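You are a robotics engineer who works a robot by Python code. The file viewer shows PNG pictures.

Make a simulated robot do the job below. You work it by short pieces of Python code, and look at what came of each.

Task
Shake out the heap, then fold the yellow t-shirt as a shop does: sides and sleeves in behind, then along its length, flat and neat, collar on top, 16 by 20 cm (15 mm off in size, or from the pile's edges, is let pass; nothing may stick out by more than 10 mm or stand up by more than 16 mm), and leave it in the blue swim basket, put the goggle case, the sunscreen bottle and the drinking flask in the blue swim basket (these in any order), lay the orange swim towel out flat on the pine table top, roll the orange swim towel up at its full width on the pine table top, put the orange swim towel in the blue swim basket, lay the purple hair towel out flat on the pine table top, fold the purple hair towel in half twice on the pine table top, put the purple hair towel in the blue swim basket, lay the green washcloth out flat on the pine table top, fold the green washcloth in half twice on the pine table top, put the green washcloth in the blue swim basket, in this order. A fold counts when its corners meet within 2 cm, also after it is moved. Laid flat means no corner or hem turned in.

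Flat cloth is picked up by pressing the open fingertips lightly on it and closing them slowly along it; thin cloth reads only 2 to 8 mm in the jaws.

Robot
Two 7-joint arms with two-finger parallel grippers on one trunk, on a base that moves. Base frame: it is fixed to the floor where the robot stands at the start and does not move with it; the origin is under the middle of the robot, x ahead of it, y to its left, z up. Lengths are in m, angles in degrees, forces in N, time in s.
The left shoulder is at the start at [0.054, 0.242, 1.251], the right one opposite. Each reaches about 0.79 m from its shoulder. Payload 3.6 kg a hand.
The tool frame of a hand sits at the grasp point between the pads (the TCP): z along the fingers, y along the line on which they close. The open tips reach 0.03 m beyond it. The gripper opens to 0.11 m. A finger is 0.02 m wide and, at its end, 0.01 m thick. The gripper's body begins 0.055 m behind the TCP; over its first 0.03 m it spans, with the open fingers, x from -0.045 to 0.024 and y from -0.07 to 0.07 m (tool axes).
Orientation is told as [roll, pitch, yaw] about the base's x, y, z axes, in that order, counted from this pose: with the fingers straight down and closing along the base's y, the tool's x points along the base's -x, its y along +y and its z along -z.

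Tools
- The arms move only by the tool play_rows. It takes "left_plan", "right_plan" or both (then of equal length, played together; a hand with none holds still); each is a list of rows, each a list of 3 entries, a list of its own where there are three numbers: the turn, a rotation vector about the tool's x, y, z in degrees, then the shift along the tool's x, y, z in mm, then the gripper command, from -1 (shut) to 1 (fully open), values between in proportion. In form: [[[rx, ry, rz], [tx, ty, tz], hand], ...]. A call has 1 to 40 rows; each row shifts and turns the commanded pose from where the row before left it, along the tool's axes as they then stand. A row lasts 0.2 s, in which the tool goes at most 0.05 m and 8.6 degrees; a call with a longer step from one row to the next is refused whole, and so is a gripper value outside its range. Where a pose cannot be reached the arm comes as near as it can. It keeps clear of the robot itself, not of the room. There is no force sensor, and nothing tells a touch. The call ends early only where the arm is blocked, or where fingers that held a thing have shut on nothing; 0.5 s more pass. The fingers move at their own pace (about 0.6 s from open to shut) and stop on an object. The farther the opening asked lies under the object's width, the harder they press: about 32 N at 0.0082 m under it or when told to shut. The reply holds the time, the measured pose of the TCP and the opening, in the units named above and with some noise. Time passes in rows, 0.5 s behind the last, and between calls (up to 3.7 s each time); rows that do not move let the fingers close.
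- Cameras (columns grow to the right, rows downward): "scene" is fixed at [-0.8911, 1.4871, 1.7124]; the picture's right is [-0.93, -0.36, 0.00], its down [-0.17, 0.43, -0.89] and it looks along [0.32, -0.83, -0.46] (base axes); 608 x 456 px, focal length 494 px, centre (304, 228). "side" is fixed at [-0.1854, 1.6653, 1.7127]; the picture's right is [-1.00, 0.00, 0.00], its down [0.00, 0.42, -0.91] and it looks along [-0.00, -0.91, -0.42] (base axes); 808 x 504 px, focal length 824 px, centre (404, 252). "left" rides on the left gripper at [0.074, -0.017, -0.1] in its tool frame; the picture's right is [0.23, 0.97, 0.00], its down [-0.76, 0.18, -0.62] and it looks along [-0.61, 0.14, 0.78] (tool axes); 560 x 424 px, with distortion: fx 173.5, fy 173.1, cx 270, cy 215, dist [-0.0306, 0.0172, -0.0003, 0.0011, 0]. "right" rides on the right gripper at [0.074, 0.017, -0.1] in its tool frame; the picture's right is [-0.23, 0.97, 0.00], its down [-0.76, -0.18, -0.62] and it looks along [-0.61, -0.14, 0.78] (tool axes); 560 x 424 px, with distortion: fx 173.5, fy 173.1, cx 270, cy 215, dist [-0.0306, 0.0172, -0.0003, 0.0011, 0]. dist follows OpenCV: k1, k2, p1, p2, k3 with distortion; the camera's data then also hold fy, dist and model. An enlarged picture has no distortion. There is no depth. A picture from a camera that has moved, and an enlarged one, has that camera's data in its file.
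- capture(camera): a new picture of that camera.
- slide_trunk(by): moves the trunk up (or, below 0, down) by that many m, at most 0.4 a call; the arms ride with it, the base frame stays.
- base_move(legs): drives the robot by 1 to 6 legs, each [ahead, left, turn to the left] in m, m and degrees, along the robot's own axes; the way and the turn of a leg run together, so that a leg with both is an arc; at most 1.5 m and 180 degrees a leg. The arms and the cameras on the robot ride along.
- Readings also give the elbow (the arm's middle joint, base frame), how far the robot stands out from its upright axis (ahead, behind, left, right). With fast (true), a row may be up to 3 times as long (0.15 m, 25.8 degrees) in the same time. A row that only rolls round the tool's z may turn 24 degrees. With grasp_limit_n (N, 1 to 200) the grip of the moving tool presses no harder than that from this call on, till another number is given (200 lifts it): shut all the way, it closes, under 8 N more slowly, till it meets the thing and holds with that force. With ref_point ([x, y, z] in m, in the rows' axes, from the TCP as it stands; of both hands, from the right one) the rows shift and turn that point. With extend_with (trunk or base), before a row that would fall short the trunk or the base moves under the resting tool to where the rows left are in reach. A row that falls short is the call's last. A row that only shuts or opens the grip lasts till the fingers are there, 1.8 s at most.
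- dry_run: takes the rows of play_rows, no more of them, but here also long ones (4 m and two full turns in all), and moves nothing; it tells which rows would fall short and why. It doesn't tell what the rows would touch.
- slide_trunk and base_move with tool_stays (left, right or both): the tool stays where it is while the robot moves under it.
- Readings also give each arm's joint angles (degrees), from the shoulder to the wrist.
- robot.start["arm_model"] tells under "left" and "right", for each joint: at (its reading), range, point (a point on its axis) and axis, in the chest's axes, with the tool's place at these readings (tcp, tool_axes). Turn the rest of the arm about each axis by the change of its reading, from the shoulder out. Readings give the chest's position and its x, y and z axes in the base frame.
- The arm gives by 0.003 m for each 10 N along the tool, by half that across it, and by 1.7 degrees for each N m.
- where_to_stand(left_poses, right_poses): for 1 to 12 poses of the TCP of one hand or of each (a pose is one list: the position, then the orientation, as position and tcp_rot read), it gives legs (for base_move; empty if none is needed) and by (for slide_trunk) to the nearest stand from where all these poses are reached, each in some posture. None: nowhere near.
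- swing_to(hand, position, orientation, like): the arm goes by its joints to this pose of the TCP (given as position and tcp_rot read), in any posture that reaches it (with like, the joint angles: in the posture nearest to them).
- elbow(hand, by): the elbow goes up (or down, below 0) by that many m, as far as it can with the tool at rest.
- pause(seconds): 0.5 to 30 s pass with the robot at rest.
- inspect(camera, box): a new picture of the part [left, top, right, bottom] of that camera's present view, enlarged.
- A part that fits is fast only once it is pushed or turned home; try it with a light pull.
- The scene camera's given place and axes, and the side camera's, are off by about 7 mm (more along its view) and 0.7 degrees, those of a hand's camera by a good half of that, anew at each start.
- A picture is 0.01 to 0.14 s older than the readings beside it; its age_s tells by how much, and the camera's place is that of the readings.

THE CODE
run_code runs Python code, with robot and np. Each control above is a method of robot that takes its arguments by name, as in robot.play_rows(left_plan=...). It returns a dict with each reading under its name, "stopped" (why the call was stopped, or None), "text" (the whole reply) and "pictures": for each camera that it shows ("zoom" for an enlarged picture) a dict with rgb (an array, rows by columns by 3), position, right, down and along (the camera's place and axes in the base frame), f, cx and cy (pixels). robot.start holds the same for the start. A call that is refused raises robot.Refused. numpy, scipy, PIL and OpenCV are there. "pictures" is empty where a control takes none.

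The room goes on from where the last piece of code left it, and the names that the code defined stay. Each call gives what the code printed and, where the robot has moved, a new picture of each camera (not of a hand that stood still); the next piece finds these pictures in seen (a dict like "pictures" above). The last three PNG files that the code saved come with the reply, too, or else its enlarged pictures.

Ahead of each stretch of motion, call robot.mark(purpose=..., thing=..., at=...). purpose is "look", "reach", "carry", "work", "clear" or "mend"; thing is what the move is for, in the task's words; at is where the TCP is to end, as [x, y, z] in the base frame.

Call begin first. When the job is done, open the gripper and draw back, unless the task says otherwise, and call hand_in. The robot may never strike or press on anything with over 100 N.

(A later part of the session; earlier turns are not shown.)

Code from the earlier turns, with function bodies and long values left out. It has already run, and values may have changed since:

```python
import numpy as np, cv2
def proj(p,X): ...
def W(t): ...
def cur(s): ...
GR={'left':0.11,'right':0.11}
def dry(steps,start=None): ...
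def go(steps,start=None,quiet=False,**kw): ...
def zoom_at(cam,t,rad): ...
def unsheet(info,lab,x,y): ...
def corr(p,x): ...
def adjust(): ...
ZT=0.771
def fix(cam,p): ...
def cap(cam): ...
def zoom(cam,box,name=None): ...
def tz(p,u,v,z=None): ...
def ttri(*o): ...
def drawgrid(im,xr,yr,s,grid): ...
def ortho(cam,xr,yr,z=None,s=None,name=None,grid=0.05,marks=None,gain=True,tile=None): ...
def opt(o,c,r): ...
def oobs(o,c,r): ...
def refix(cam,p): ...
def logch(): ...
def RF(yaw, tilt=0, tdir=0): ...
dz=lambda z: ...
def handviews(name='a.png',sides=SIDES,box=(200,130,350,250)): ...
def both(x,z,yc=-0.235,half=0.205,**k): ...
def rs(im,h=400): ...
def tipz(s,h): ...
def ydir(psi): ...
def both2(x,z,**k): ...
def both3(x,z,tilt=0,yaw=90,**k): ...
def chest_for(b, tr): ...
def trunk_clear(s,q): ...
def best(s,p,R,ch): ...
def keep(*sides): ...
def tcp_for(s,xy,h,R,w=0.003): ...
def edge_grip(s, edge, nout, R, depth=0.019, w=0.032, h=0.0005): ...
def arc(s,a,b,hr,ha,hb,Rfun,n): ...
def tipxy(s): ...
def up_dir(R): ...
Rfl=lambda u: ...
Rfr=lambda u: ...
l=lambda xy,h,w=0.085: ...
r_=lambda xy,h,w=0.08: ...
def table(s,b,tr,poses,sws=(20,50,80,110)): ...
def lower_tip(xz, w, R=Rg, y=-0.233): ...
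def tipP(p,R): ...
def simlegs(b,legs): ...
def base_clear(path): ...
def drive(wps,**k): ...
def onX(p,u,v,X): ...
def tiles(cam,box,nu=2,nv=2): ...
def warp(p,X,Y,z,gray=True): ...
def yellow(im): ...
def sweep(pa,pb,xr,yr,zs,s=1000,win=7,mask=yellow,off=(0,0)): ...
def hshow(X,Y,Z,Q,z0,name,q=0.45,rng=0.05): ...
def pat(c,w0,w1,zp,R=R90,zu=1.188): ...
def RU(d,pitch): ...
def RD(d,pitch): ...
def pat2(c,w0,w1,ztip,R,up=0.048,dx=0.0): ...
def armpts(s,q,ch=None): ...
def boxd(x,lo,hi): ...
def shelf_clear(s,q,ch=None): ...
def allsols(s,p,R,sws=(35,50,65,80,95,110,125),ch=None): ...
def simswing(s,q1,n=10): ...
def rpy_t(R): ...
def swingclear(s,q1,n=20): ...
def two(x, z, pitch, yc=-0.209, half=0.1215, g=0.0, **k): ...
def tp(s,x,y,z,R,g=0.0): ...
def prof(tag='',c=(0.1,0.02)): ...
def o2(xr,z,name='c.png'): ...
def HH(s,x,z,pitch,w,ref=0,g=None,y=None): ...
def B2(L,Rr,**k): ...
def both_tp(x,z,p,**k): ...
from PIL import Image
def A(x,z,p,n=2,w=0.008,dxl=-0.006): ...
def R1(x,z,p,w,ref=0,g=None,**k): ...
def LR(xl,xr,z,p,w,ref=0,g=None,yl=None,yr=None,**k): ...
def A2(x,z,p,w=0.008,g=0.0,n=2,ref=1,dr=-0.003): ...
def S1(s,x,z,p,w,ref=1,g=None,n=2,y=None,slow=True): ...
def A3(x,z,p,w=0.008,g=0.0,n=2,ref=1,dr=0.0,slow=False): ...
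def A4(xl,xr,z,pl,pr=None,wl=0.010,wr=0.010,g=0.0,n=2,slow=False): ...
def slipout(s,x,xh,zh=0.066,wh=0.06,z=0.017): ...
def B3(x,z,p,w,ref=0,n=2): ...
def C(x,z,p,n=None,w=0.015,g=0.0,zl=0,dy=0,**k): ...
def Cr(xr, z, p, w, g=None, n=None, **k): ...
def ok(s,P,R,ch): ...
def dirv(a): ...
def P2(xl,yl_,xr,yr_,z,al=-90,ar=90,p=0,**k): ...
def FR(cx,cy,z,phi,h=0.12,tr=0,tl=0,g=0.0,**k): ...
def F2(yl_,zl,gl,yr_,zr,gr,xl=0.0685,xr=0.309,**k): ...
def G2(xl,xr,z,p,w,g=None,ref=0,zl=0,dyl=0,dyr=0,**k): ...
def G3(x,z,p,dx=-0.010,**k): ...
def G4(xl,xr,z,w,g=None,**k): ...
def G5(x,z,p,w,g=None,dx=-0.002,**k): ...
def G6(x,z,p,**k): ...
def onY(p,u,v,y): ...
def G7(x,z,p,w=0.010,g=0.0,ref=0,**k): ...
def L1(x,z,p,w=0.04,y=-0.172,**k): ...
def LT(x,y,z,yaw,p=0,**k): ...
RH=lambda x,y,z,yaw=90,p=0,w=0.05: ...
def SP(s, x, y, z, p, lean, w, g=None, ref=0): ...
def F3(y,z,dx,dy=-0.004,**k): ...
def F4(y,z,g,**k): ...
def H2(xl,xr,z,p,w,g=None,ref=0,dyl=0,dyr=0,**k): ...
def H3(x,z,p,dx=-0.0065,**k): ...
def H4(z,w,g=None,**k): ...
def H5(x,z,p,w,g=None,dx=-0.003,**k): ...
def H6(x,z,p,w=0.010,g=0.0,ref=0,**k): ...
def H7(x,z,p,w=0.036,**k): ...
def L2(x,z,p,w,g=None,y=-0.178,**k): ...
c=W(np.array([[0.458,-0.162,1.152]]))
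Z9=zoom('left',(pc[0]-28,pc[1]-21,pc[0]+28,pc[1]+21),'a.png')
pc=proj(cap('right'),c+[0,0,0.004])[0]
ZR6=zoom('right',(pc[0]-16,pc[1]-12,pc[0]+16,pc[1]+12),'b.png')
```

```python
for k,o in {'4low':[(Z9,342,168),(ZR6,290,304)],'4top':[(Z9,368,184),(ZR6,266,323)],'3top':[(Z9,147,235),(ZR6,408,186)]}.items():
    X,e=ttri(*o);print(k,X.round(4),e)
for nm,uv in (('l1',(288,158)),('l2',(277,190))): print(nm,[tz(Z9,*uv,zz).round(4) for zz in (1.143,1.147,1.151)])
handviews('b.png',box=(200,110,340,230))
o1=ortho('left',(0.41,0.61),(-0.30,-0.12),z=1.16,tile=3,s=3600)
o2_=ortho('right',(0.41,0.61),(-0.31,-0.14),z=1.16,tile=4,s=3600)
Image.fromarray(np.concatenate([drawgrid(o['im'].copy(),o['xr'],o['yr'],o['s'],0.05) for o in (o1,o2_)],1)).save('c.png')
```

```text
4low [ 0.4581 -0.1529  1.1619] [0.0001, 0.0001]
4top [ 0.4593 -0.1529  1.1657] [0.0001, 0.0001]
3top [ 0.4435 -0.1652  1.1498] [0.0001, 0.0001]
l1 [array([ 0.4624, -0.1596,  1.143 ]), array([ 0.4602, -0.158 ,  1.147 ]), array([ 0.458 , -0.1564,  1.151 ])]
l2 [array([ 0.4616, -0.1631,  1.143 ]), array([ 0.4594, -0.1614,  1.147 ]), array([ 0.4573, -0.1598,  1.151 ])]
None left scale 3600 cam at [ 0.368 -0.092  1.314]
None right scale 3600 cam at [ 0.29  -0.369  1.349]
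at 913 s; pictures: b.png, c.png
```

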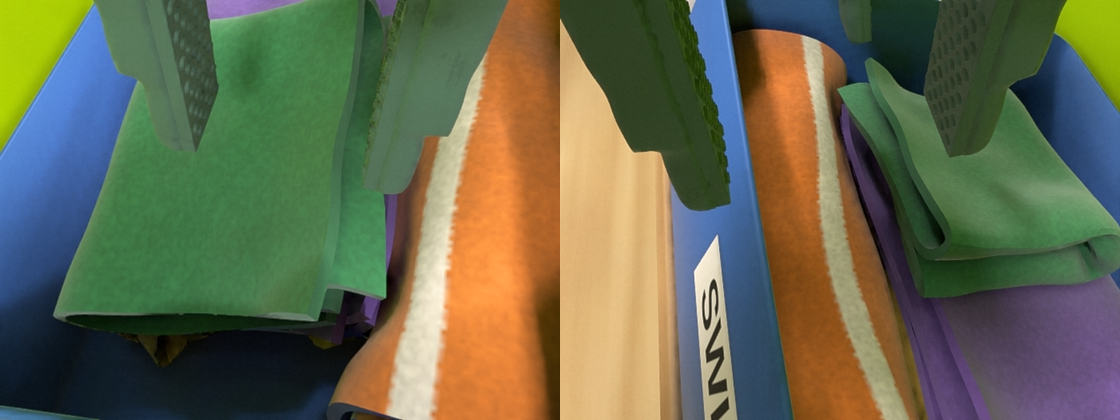

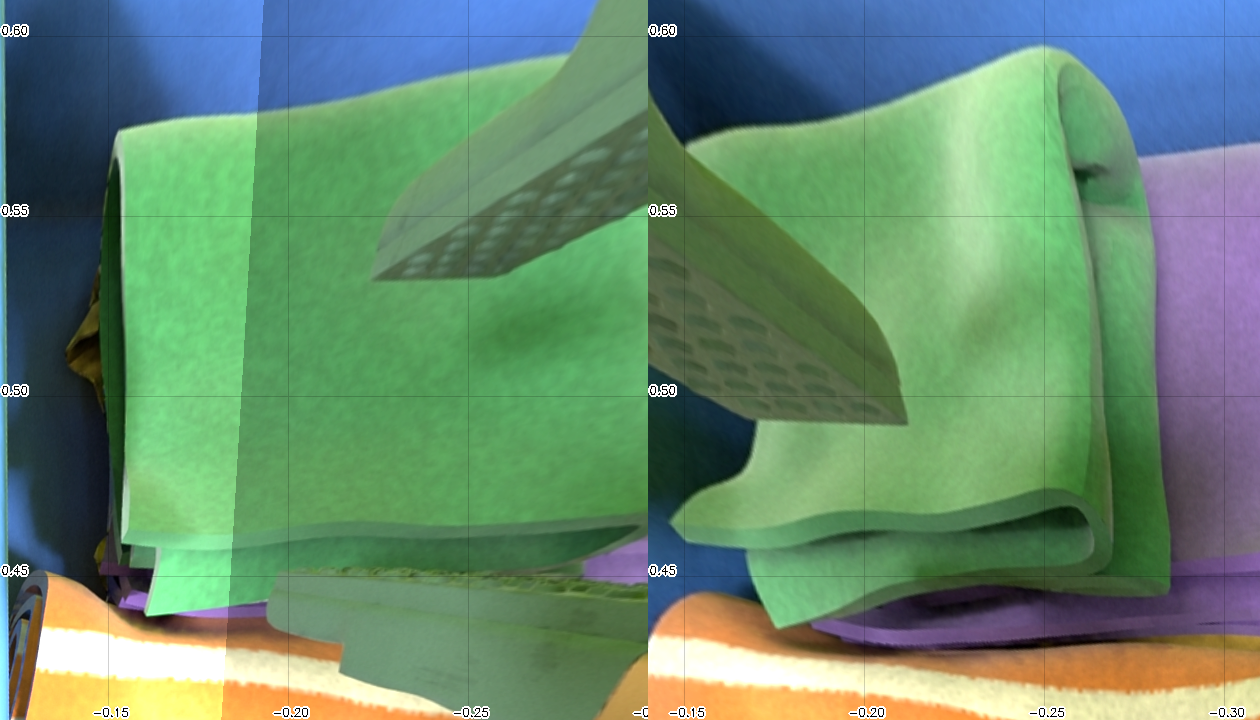

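```python
robot.mark(purpose='mend',thing='green washcloth',at=list(W([0.445,-0.18,1.19])))
st=[L2(0.430,1.168,26,0.036,y=-0.181,n=3),L2(0.437,1.1485,26,0.036,y=-0.181,n=3),L2(0.443,1.1475,26,0.036,y=-0.181,n=2)]
st2=[L2(0.448,1.154,25,0.030,y=-0.181,n=2,slow=True),L2(0.455,1.159,25,0.016,y=-0.181,n=3,slow=True),L2(0.459,1.159,25,0.004,g=0,y=-0.181,n=3,slow=True)]
r=dry(st+st2,start=keep('left'))
if 'every row' in r['text']:
    r=go(st,start=keep('left'))
    handviews('a.png',sides=('left',),box=(210,135,310,210))
    pc=proj(cap('right'),W(np.array([[0.452,-0.175,1.156]])))[0];zz=zoom('right',(pc[0]-24,pc[1]-18,pc[0]+24,pc[1]+18),'b.png')
```

```text
dry(16 rows): left hand would fall short: row 9 (row 9: the arm is stretched; short by 0.004 m and 1.0 degrees; no clear posture reaches the last pose from here; it does with the base 0.1 m ahead and 0.0 to the left; it does with the tool turned by [-27.0, -12.0, 2.0] degrees about the base axes; with extend_with the robot looks for a place from which the rows are in reach)
at 913 s; pictures: scene, side
```

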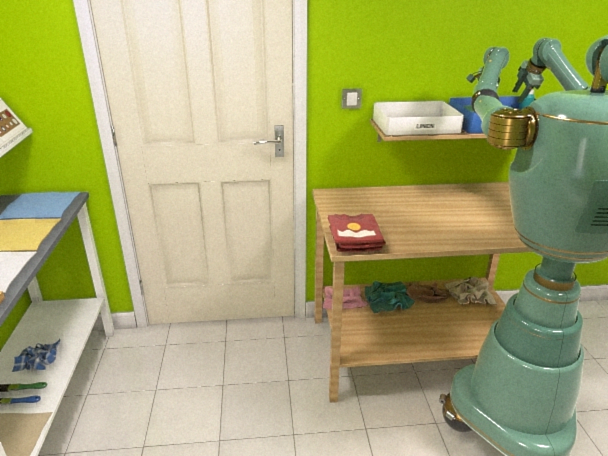

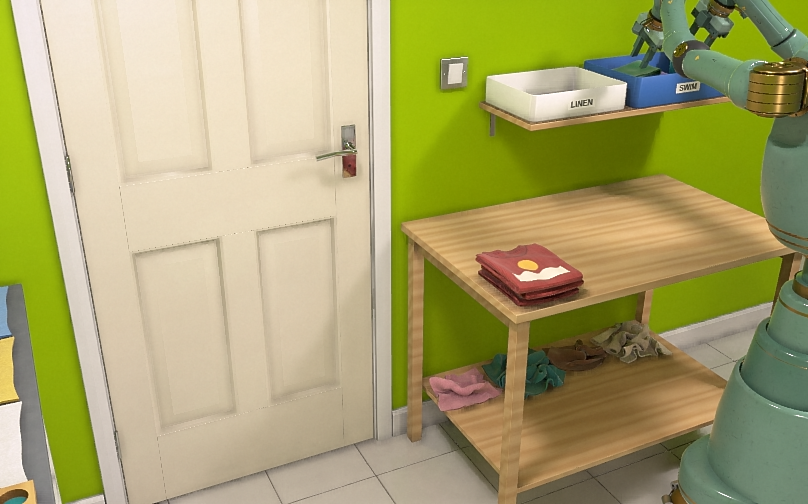

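```python
st=[L2(0.430,1.168,28,0.034,y=-0.181,n=3),L2(0.437,1.1485,28,0.034,y=-0.181,n=3),L2(0.443,1.1475,28,0.034,y=-0.181,n=2)]
st2=[L2(0.448,1.154,28,0.028,y=-0.181,n=2,slow=True),L2(0.455,1.159,28,0.016,y=-0.181,n=3,slow=True),L2(0.459,1.159,28,0.004,g=0,y=-0.181,n=3,slow=True)]
r=dry(st+st2,start=keep('left'))
if 'every row' in r['text']:
    r=go(st,start=keep('left'))
    handviews('a.png',sides=('left',),box=(210,135,310,210))
    pc=proj(cap('right'),W(np.array([[0.452,-0.175,1.156]])))[0];zz=zoom('right',(pc[0]-24,pc[1]-18,pc[0]+24,pc[1]+18),'b.png')
```

```text
dry(16 rows): every row is in reach
left err mm [-1.7  0.6  0.6] deg 0.3 w 0.0338
at 915 s; pictures: scene, left, side, a.png, b.png
```

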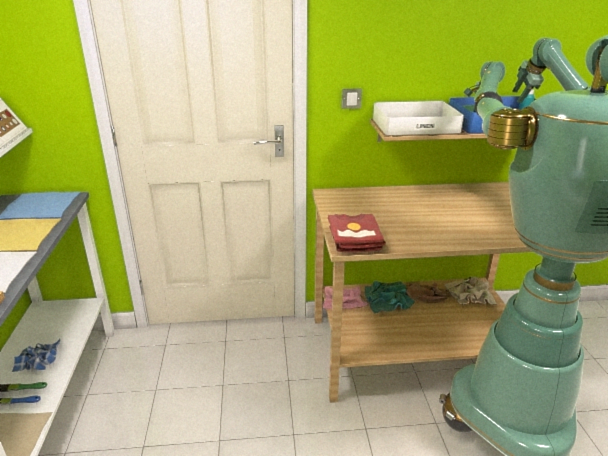

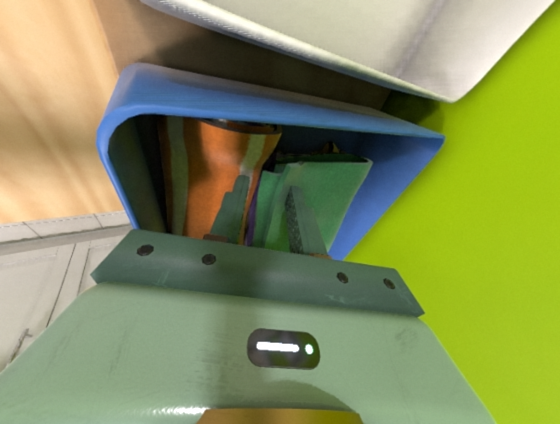

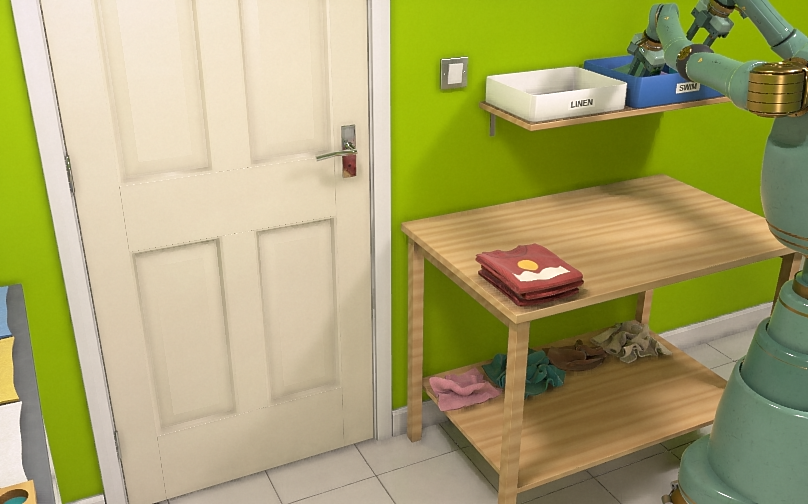

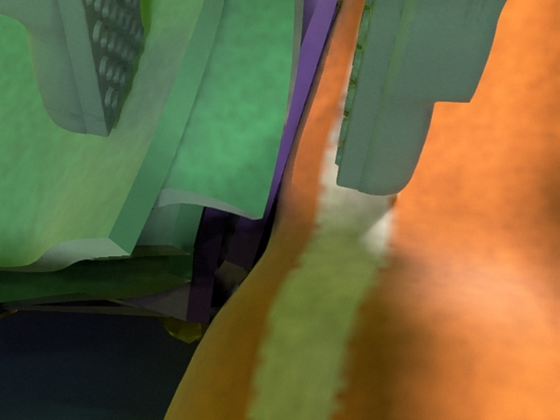

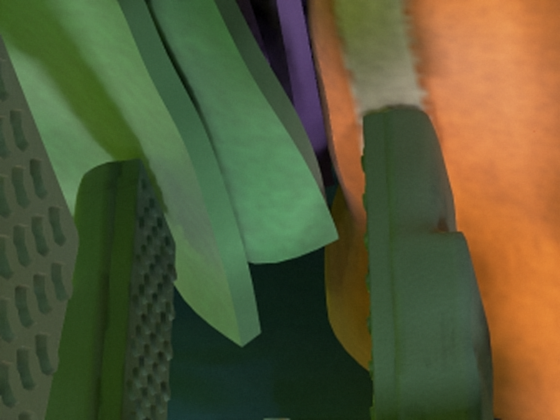

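```python
c=W(np.array([[0.455,-0.162,1.152]]))
pc=proj(cap('left'),c)[0];Z10=zoom('left',(pc[0]-36,pc[1]-27,pc[0]+36,pc[1]+27),'a.png')
pc=proj(cap('right'),c+[0,0,0.004])[0];ZR7=zoom('right',(pc[0]-16,pc[1]-12,pc[0]+16,pc[1]+12),'b.png')
```

```text
at 917 s; pictures: a.png, b.png
```

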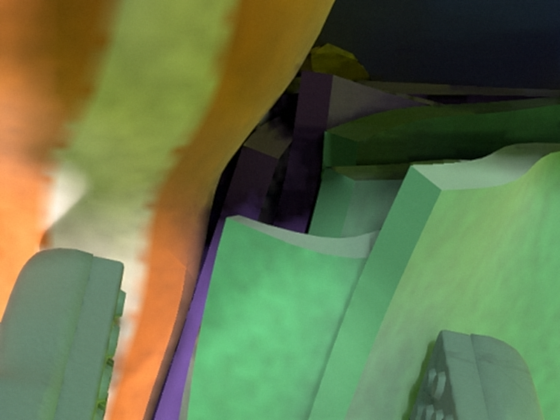

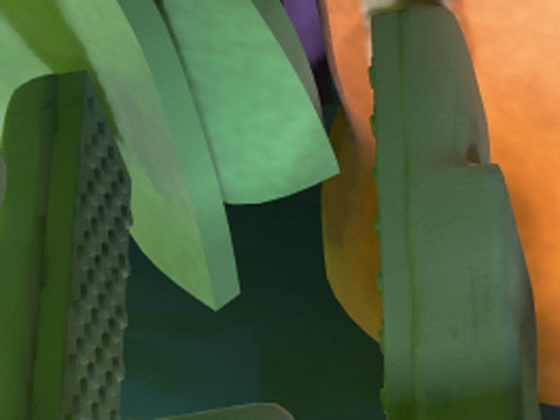

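```python
for k,o in {'4low':[(Z10,414,165),(ZR7,240,292)],'4top':[(Z10,441,190),(ZR7,216,311)],'3top':[(Z10,226,217),(ZR7,339,174)]}.items():
    X,e=ttri(*o);print(k,X.round(4),e)
for nm,uv in (('l1',(325,132)),('l2',(323,168))): print(nm,[tz(Z10,*uv,zz).round(4) for zz in (1.143,1.147,1.151)])
print('l1 both',ttri((Z9,288,158),(Z10,325,132)),'l2 both',ttri((Z9,277,190),(Z10,323,168)))
print('pad tip',ttri((Z10,123,262),(ZR7,376,175)))
p,R=cur('left');print((p+R[:,2]*0.03-R[:,1]*0.017).round(4))
```

```text
4low [ 0.4627 -0.1519  1.1599] [0.0002, 0.0002]
4top [ 0.4636 -0.1524  1.1641] [0.0, 0.0]
3top [ 0.4503 -0.1643  1.148 ] [0.0, 0.0]
l1 [array([ 0.4634, -0.1575,  1.143 ]), array([ 0.4606, -0.1553,  1.147 ]), array([ 0.4578, -0.1532,  1.151 ])]
l2 [array([ 0.4644, -0.1619,  1.143 ]), array([ 0.4616, -0.1596,  1.147 ]), array([ 0.4587, -0.1572,  1.151 ])]
l1 both (array([ 0.4652, -0.1603,  1.1394]), [0.0011, 0.0011]) l2 both (array([ 0.4604, -0.1604,  1.1471]), [0.0014, 0.0014])
pad tip (array([ 0.4403, -0.1684,  1.1504]), [0.0021, 0.0021])
[ 0.4415 -0.1804  1.1521]
at 917 s; pictures: none, as the robot has not moved
```

```python
r=go([L2(0.441,1.162,29,0.032,y=-0.181,n=2),L2(0.4445,1.160,30,0.030,y=-0.181,n=2,slow=True)],start=keep('left'))
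handviews('a.png',sides=('left',),box=(215,135,315,210))
pc=proj(cap('left'),c)[0];Z11=zoom('left',(pc[0]-36,pc[1]-27,pc[0]+36,pc[1]+27),'c.png')
pc=proj(cap('right'),c+[0,0,0.004])[0];ZR8=zoom('right',(pc[0]-16,pc[1]-12,pc[0]+16,pc[1]+12),'b.png')
```

```text
left err mm [-0.9  0.3  0.9] deg 0.3 w 0.0306
at 918 s; pictures: scene, left, side, a.png, c.png, b.png
```

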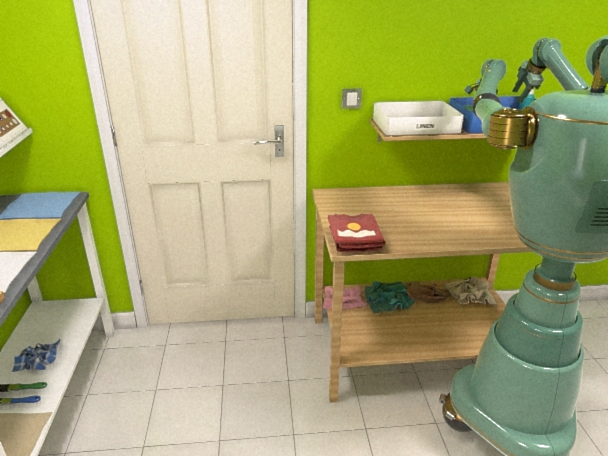

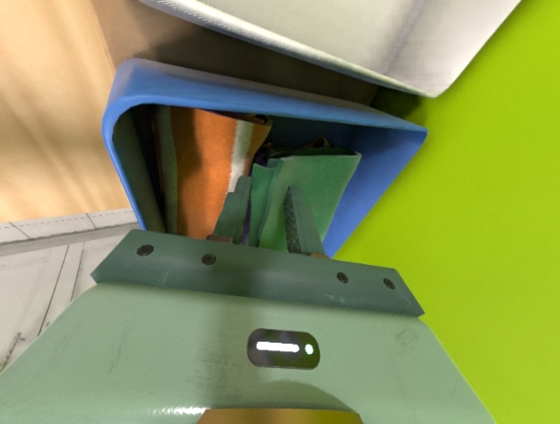

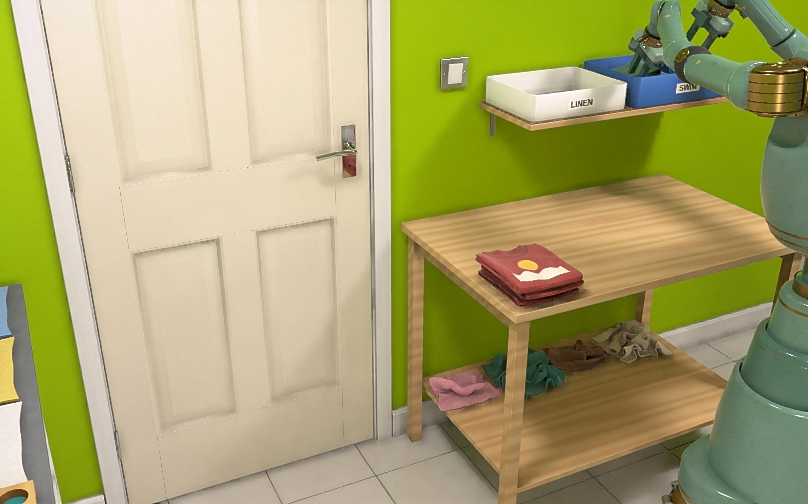

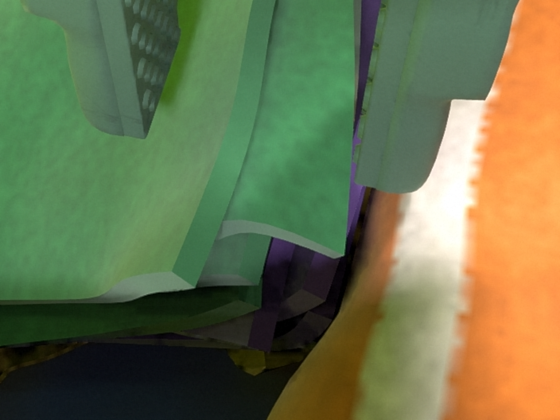

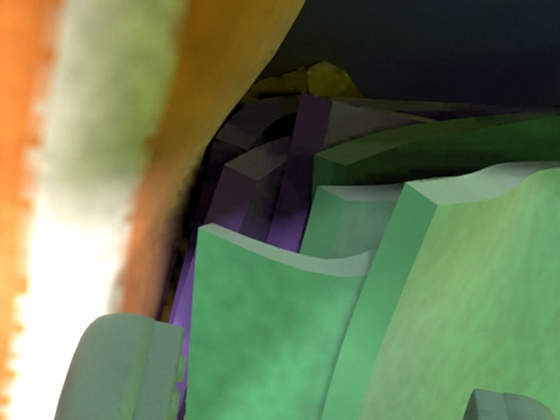

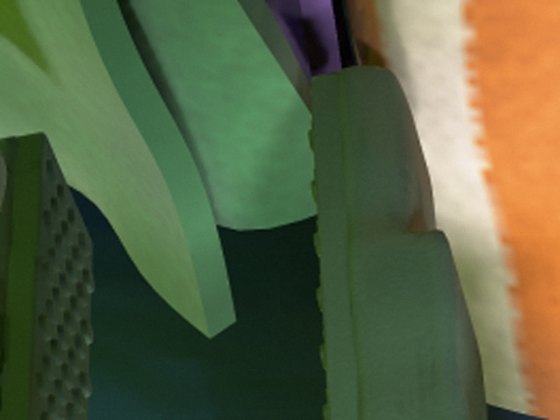

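```python
r=go([L2(0.4505,1.1465,30,0.030,y=-0.181,n=3),L2(0.4535,1.1455,30,0.030,y=-0.181,n=1)],start=keep('left'))
handviews('a.png',sides=('left',),box=(215,135,315,210))
pc=proj(cap('right'),c+[0,0,0.004])[0];ZR8=zoom('right',(pc[0]-20,pc[1]-17,pc[0]+20,pc[1]+13),'b.png')
```

```text
left err mm [-1.3  0.9  0.6] deg 0.3 w 0.0295
at 920 s; pictures: scene, left, side, a.png, b.png
```

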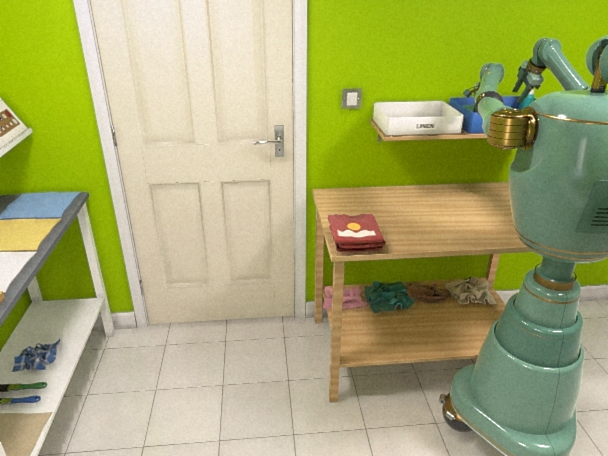

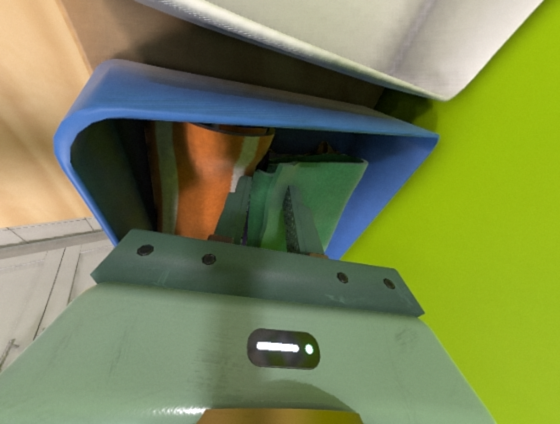

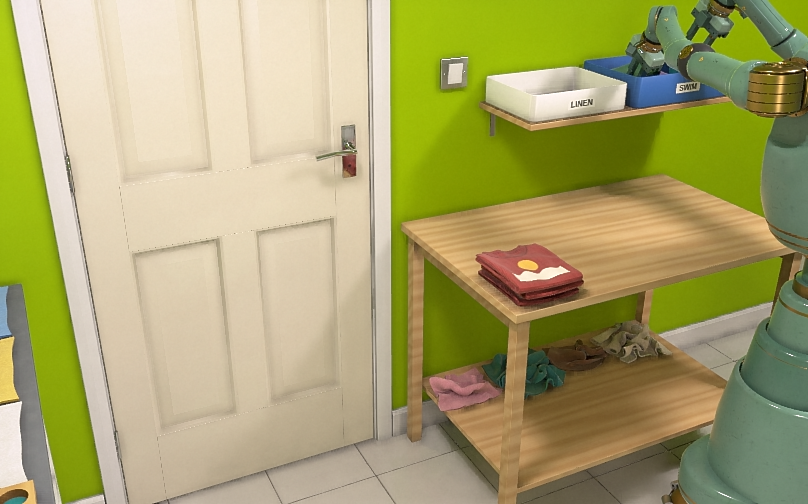

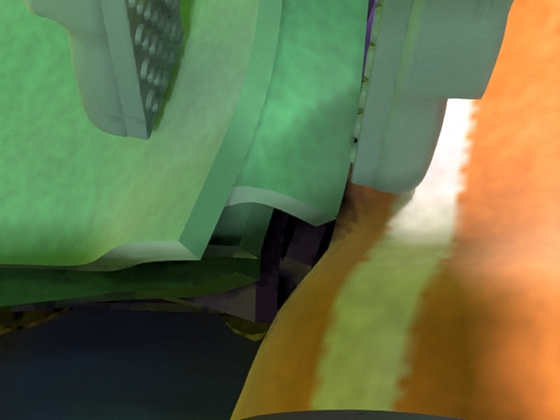

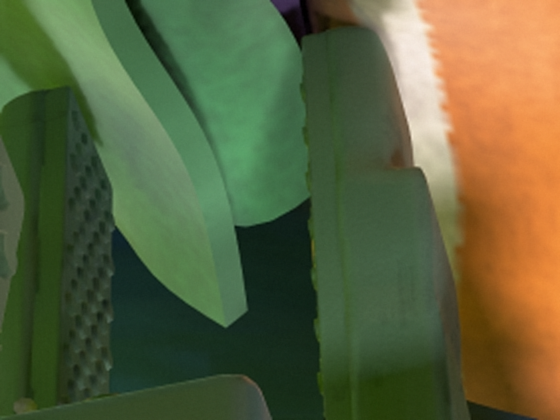

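```python
r=go([L2(0.455,1.152,30,0.030,y=-0.181,n=2),L2(0.4555,1.160,30,0.026,y=-0.181,n=3,slow=True)],start=keep('left'))
handviews('a.png',sides=('left',),box=(215,135,315,210))
pc=proj(cap('right'),c+[0,0,0.004])[0];ZR8=zoom('right',(pc[0]-20,pc[1]-17,pc[0]+20,pc[1]+13),'b.png')
```

```text
left err mm [-0.6  0.   0.6] deg 0.2 w 0.0256
at 921 s; pictures: scene, left, side, a.png, b.png
```

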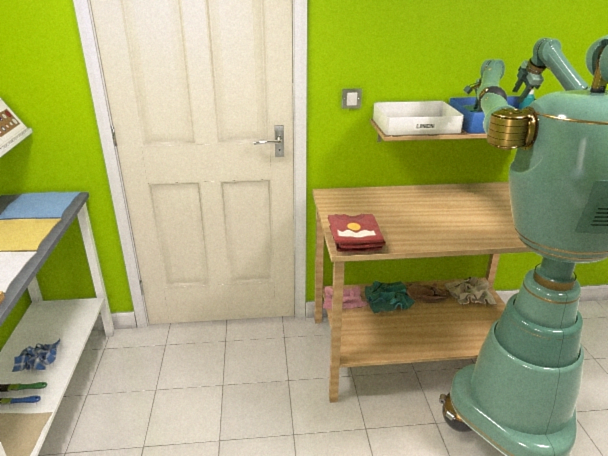

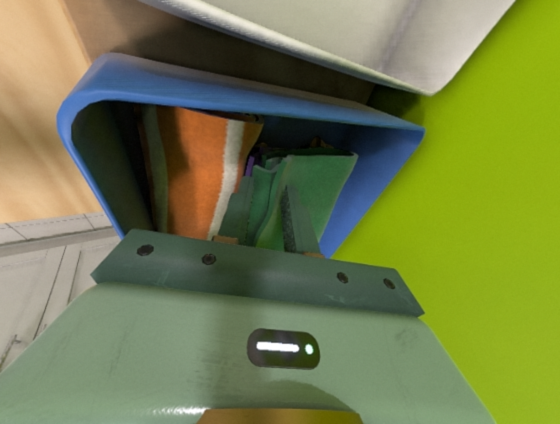

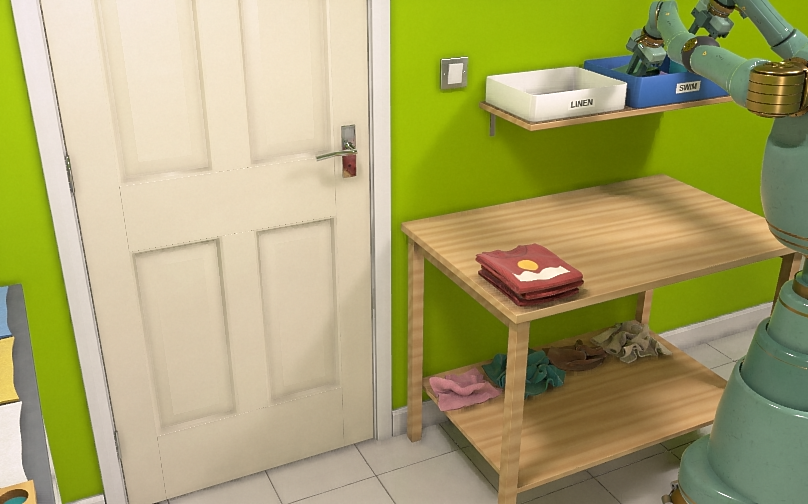

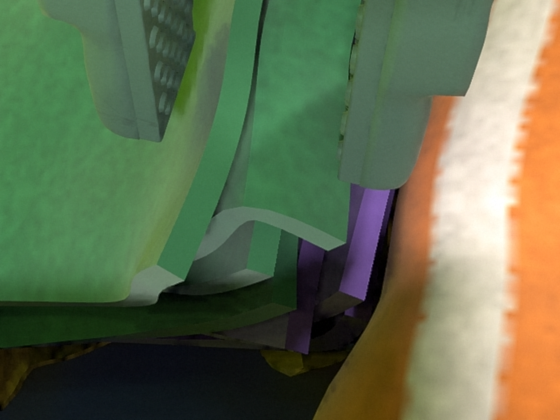

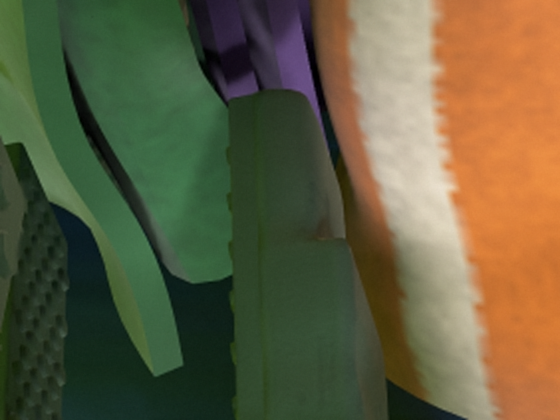

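```python
r=go([L2(0.456,1.152,30,0.030,y=-0.181,n=2),L2(0.448,1.159,30,0.032,y=-0.180,n=2),L2(0.449,1.172,32,0.030,y=-0.164,n=3)],start=keep('left'))
pc=proj(cap('left'),c)[0];Z12=zoom('left',(pc[0]-36,pc[1]-27,pc[0]+36,pc[1]+27),'a.png')
pc=proj(cap('right'),c+[0,0,0.004])[0];ZR9=zoom('right',(pc[0]-16,pc[1]-12,pc[0]+16,pc[1]+12),'b.png')
```

```text
left err mm [-0.8  1.1  0.6] deg 0.2 w 0.0299
at 923 s; pictures: scene, left, side, a.png, b.png
```

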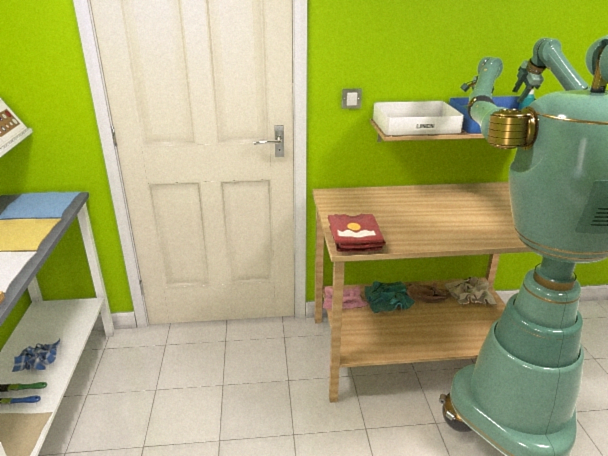

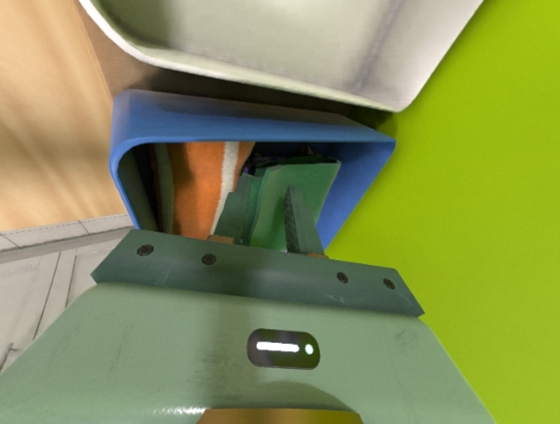

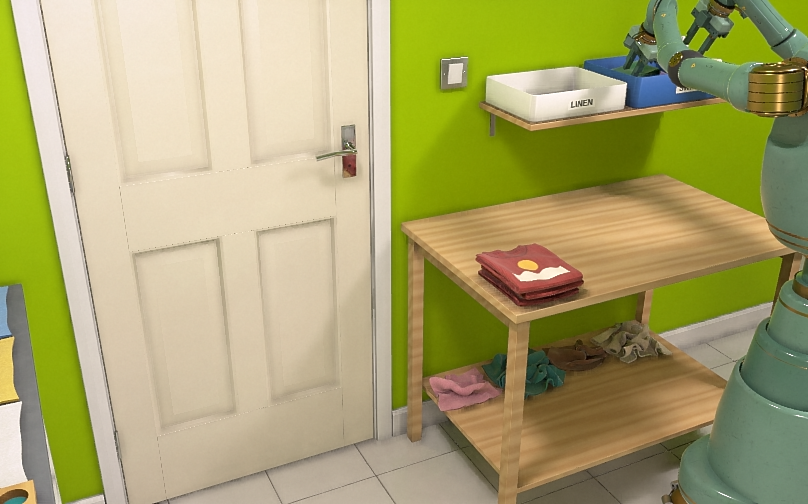

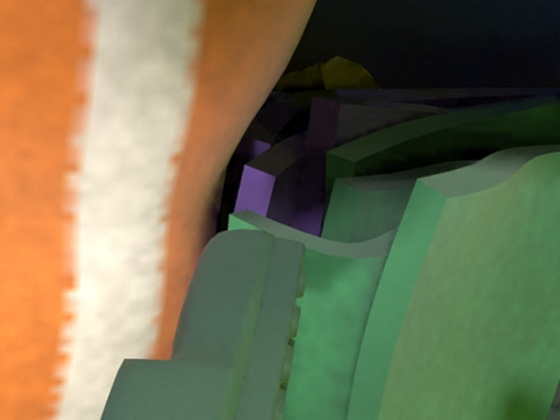

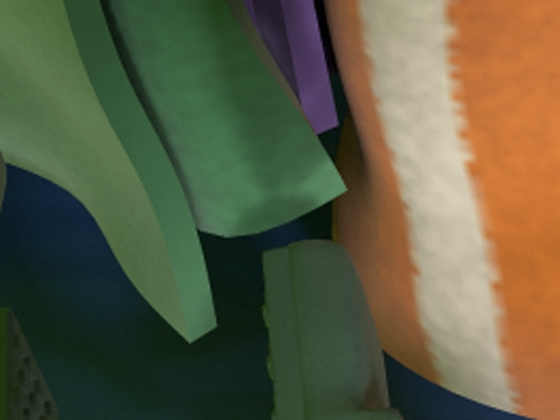

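```python
for k,o in {'4low':[(Z12,417,179),(ZR9,216,325)],'4top':[(Z12,443,198),(ZR9,191,343)],'3top':[(Z12,229,214),(ZR9,347,189)]}.items():
    X,e=ttri(*o);print(k,X.round(4),e)
for nm,uv in (('l1',(327,152)),('l2',(335,179))): print(nm,[tz(Z12,*uv,zz).round(4) for zz in (1.141,1.145,1.149)])
```

```text
4low [ 0.4642 -0.1504  1.1646] [0.0001, 0.0001]
4top [ 0.4656 -0.1506  1.1686] [0.0, 0.0]
3top [ 0.4493 -0.1629  1.1489] [0.0002, 0.0002]
l1 [array([ 0.4668, -0.1604,  1.141 ]), array([ 0.4643, -0.158 ,  1.145 ]), array([ 0.4617, -0.1555,  1.149 ])]
l2 [array([ 0.4688, -0.1645,  1.141 ]), array([ 0.4662, -0.1619,  1.145 ]), array([ 0.4636, -0.1594,  1.149 ])]
at 923 s; pictures: none, as the robot has not moved
```

```python
robot.mark(purpose='mend',thing='green washcloth',at=list(W([0.465,-0.25,1.195])))
def R2(x,y,z,p=35,w=0.006,**k): return dict(right=SP('right',x,y,z-ZT,p,6,w,ref=-1),**k)
st=[{**R2(0.44,-0.262,1.225,33),**L2(0.432,1.198,30,0.04,y=-0.155),'n':4},R2(0.478,-0.243,1.190,n=3)]
st2=[R2(0.480,-0.243,1.173,n=3),R2(0.479,-0.257,1.168,n=4),R2(0.479,-0.258,1.155,n=3)]
r=dry(st+st2,start=keep())
if 'every row' in r['text']:
    r=go(st,start=keep())
    handviews('a.png',box=(200,120,340,225))
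    pc=proj(cap('right'),W(np.array([[0.462,-0.258,1.17]])))[0];ZRa=zoom('right',(pc[0]-48,pc[1]-36,pc[0]+48,pc[1]+36),'b.png')
    pc=proj(cap('left'),W(np.array([[0.462,-0.258,1.17]])))[0];ZLa=zoom('left',(pc[0]-24,pc[1]-18,pc[0]+24,pc[1]+18),'c.png')
```

```text
dry(17 rows): every row is in reach
left err mm [-1.   0.7  0.6] deg 0.3 w 0.04
right err mm [-1.7  2.   0.5] deg 0.3 w 0.0068
at 925 s; pictures: scene, right, left, side, a.png, b.png, c.png
```

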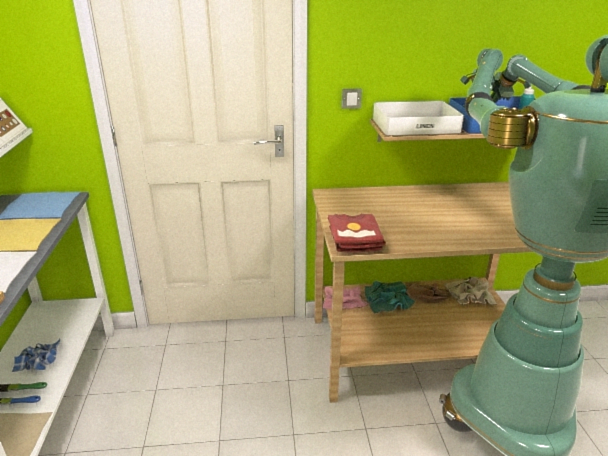

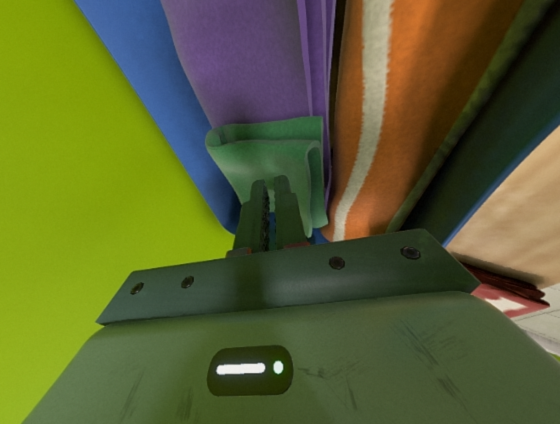

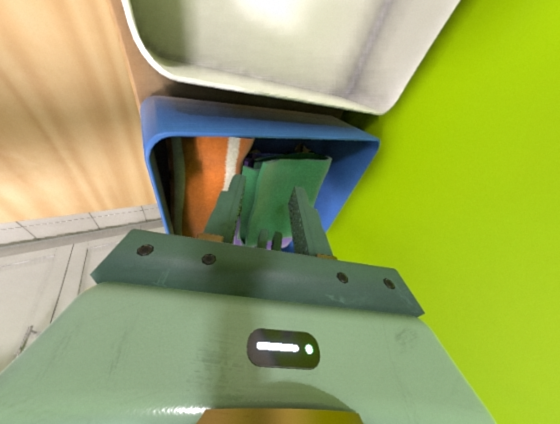

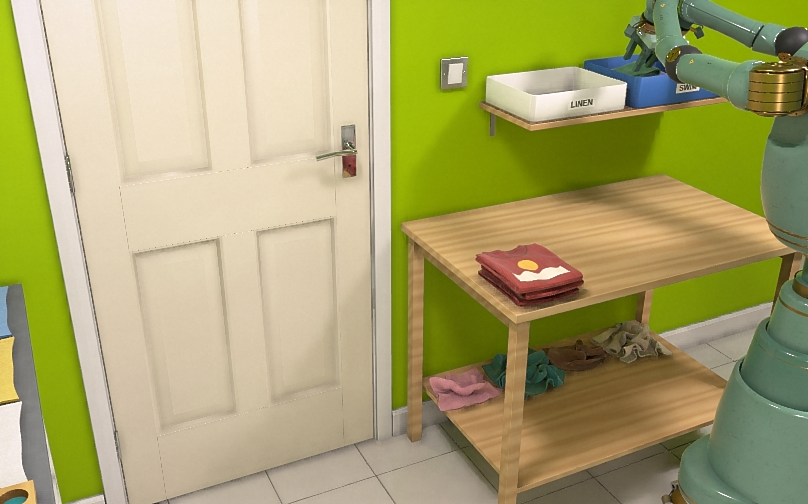

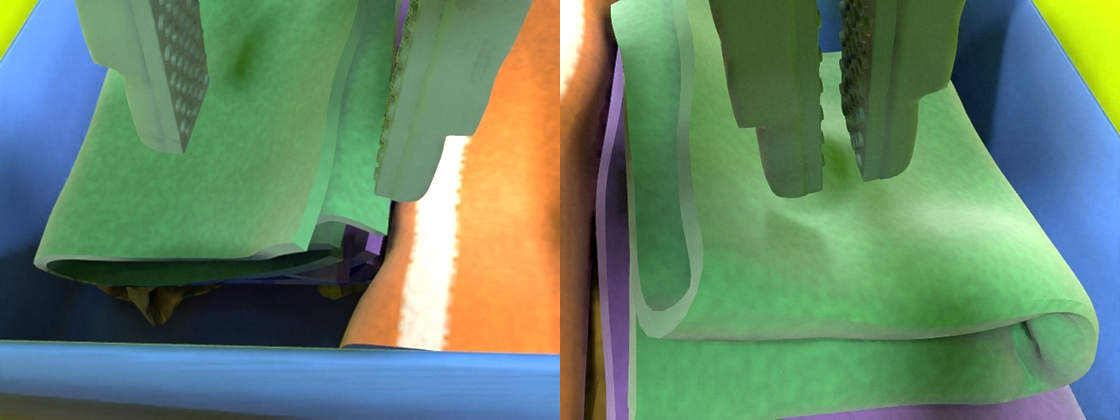

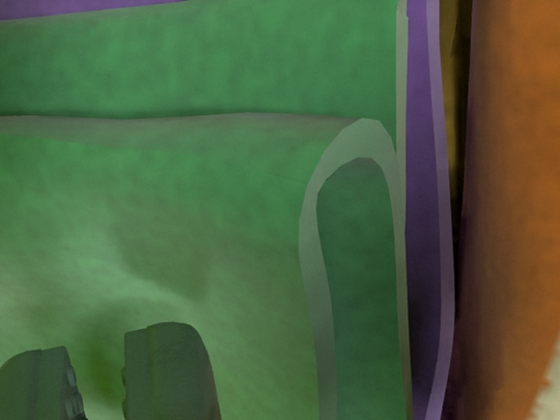

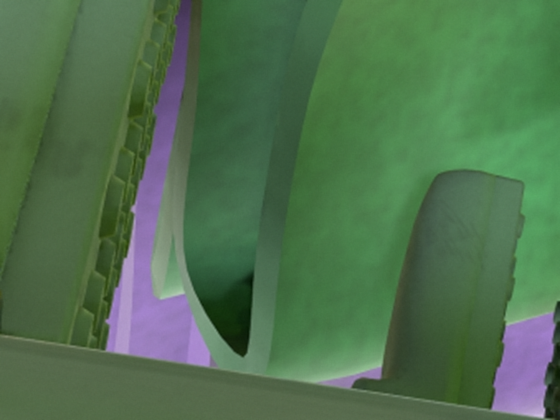

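```python
print(ttri((ZRa,366,157),(ZLa,245,355)))
c=W(np.array([[0.458,-0.158,1.155]]))
pc=proj(cap('left'),c)[0];box=(pc[0]-28,pc[1]-21,pc[0]+28,pc[1]+21);Za=zoom('left',box)
r=go([R2(0.480,-0.243,1.169,n=4)],start=keep('right'))
Zb=zoom('left',box);ra=zoom('right',(225,120,345,210))
r=go([R2(0.478,-0.258,1.165,n=5)],start=keep('right'))
Zc=zoom('left',box);rb=zoom('right',(225,120,345,210))
Image.fromarray(np.concatenate([q['rgb'] for q in (Za,Zb,Zc)],1)).save('a.png')
Image.fromarray(np.concatenate([np.rot90(q['rgb'],2) for q in (ra,rb)],1)).save('b.png')
```

```text
(array([ 0.45  , -0.2698,  1.1784]), [0.0034, 0.0034])
right err mm [-1.5  1.7  0.4] deg 0.3 w 0.0068
right err mm [-1.9  1.6  0.9] deg 0.2 w 0.0068
at 928 s; pictures: scene, right, side, a.png, b.png
```

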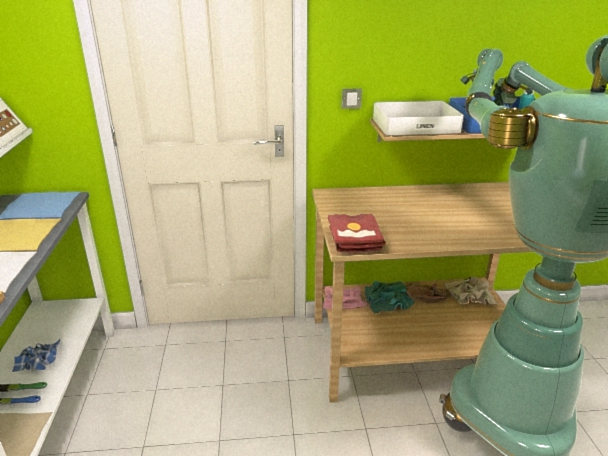

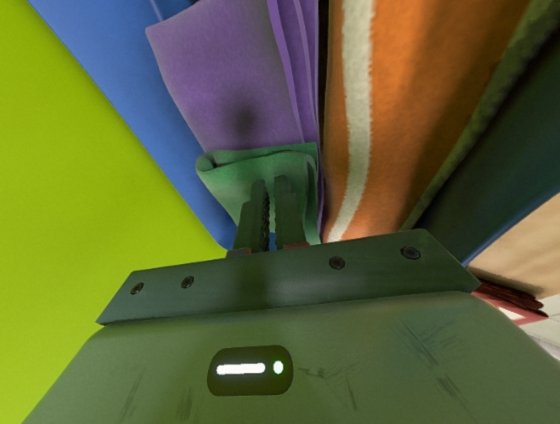

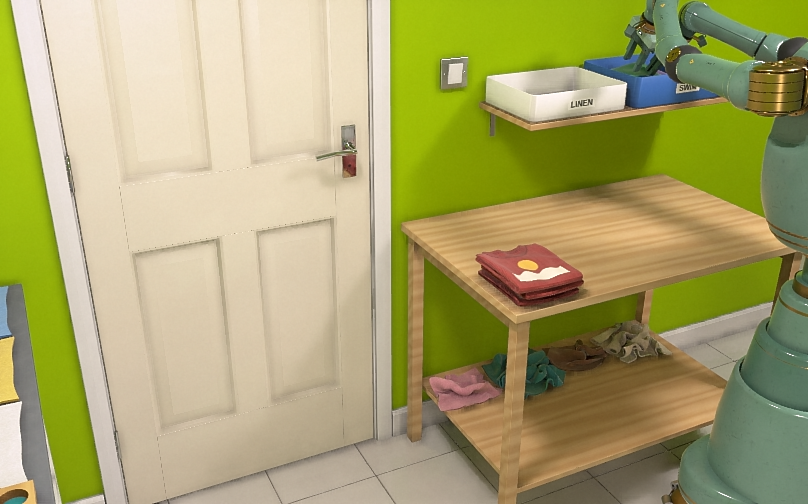

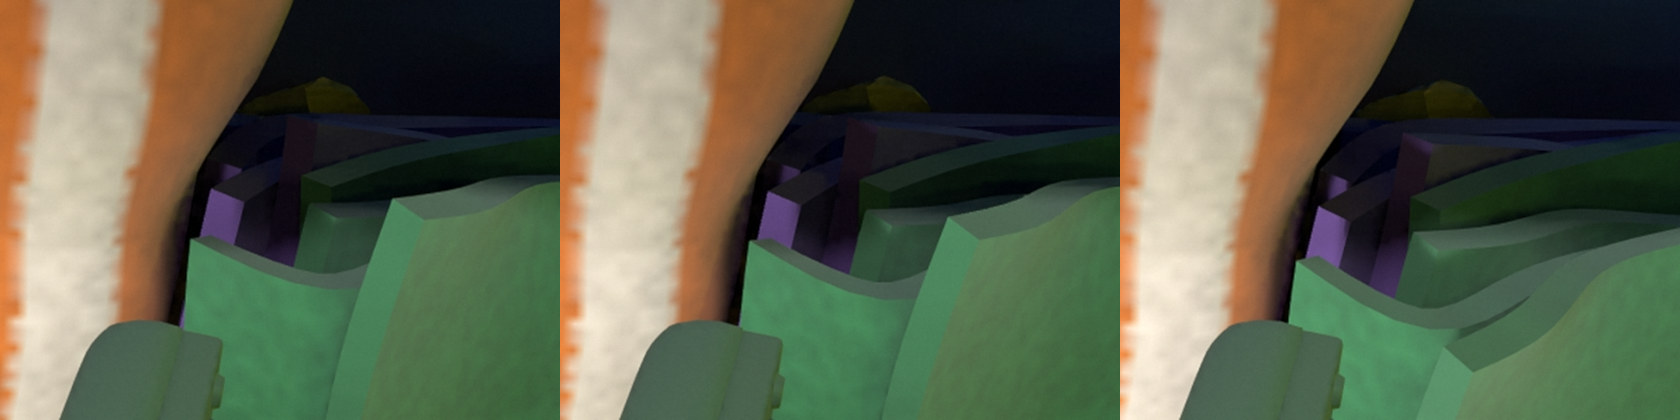

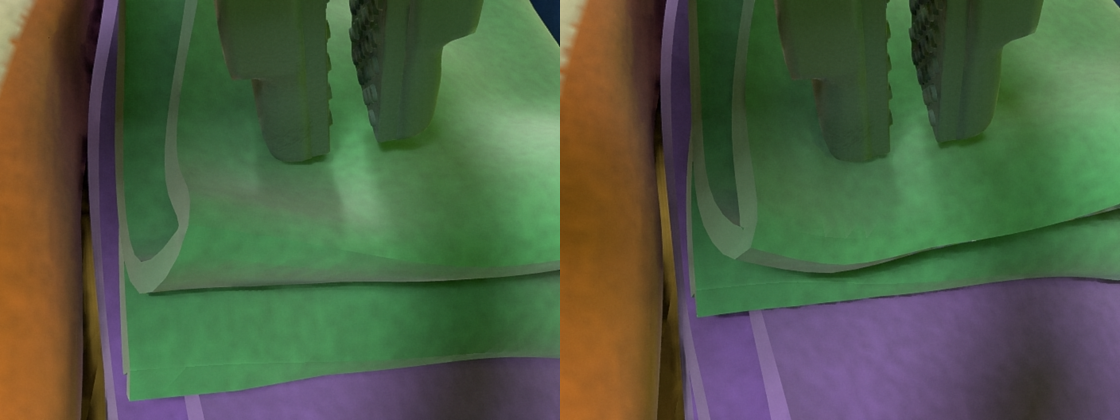

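```python
r=go([R2(0.478,-0.260,1.154,n=3),R2(0.478,-0.260,1.154,n=3)],start=keep('right'))
Zb=zoom('left',box);ra=zoom('right',(225,120,345,210))
robot.mark(purpose='clear',thing='green washcloth',at=list(W([0.42,-0.27,1.25])))
r=go([R2(0.478,-0.260,1.172,n=3),R2(0.472,-0.261,1.192,n=2),R2(0.435,-0.272,1.228,32,w=0.04,n=3)],start=keep('right'))
Zc=zoom('left',box)
Image.fromarray(np.concatenate([q['rgb'] for q in (Zb,Zc)],1)).save('a.png')
pc=proj(cap('right'),c)[0];ZRb=zoom('right',(pc[0]-20,pc[1]-15,pc[0]+20,pc[1]+15),'b.png')
handviews('c.png',box=(200,110,340,225))
```

```text
right err mm [-2.   1.9  0.8] deg 0.3 w 0.0058
right err mm [-2.1  1.3  0.6] deg 0.4 w 0.04
at 931 s; pictures: scene, right, side, a.png, b.png, c.png
```

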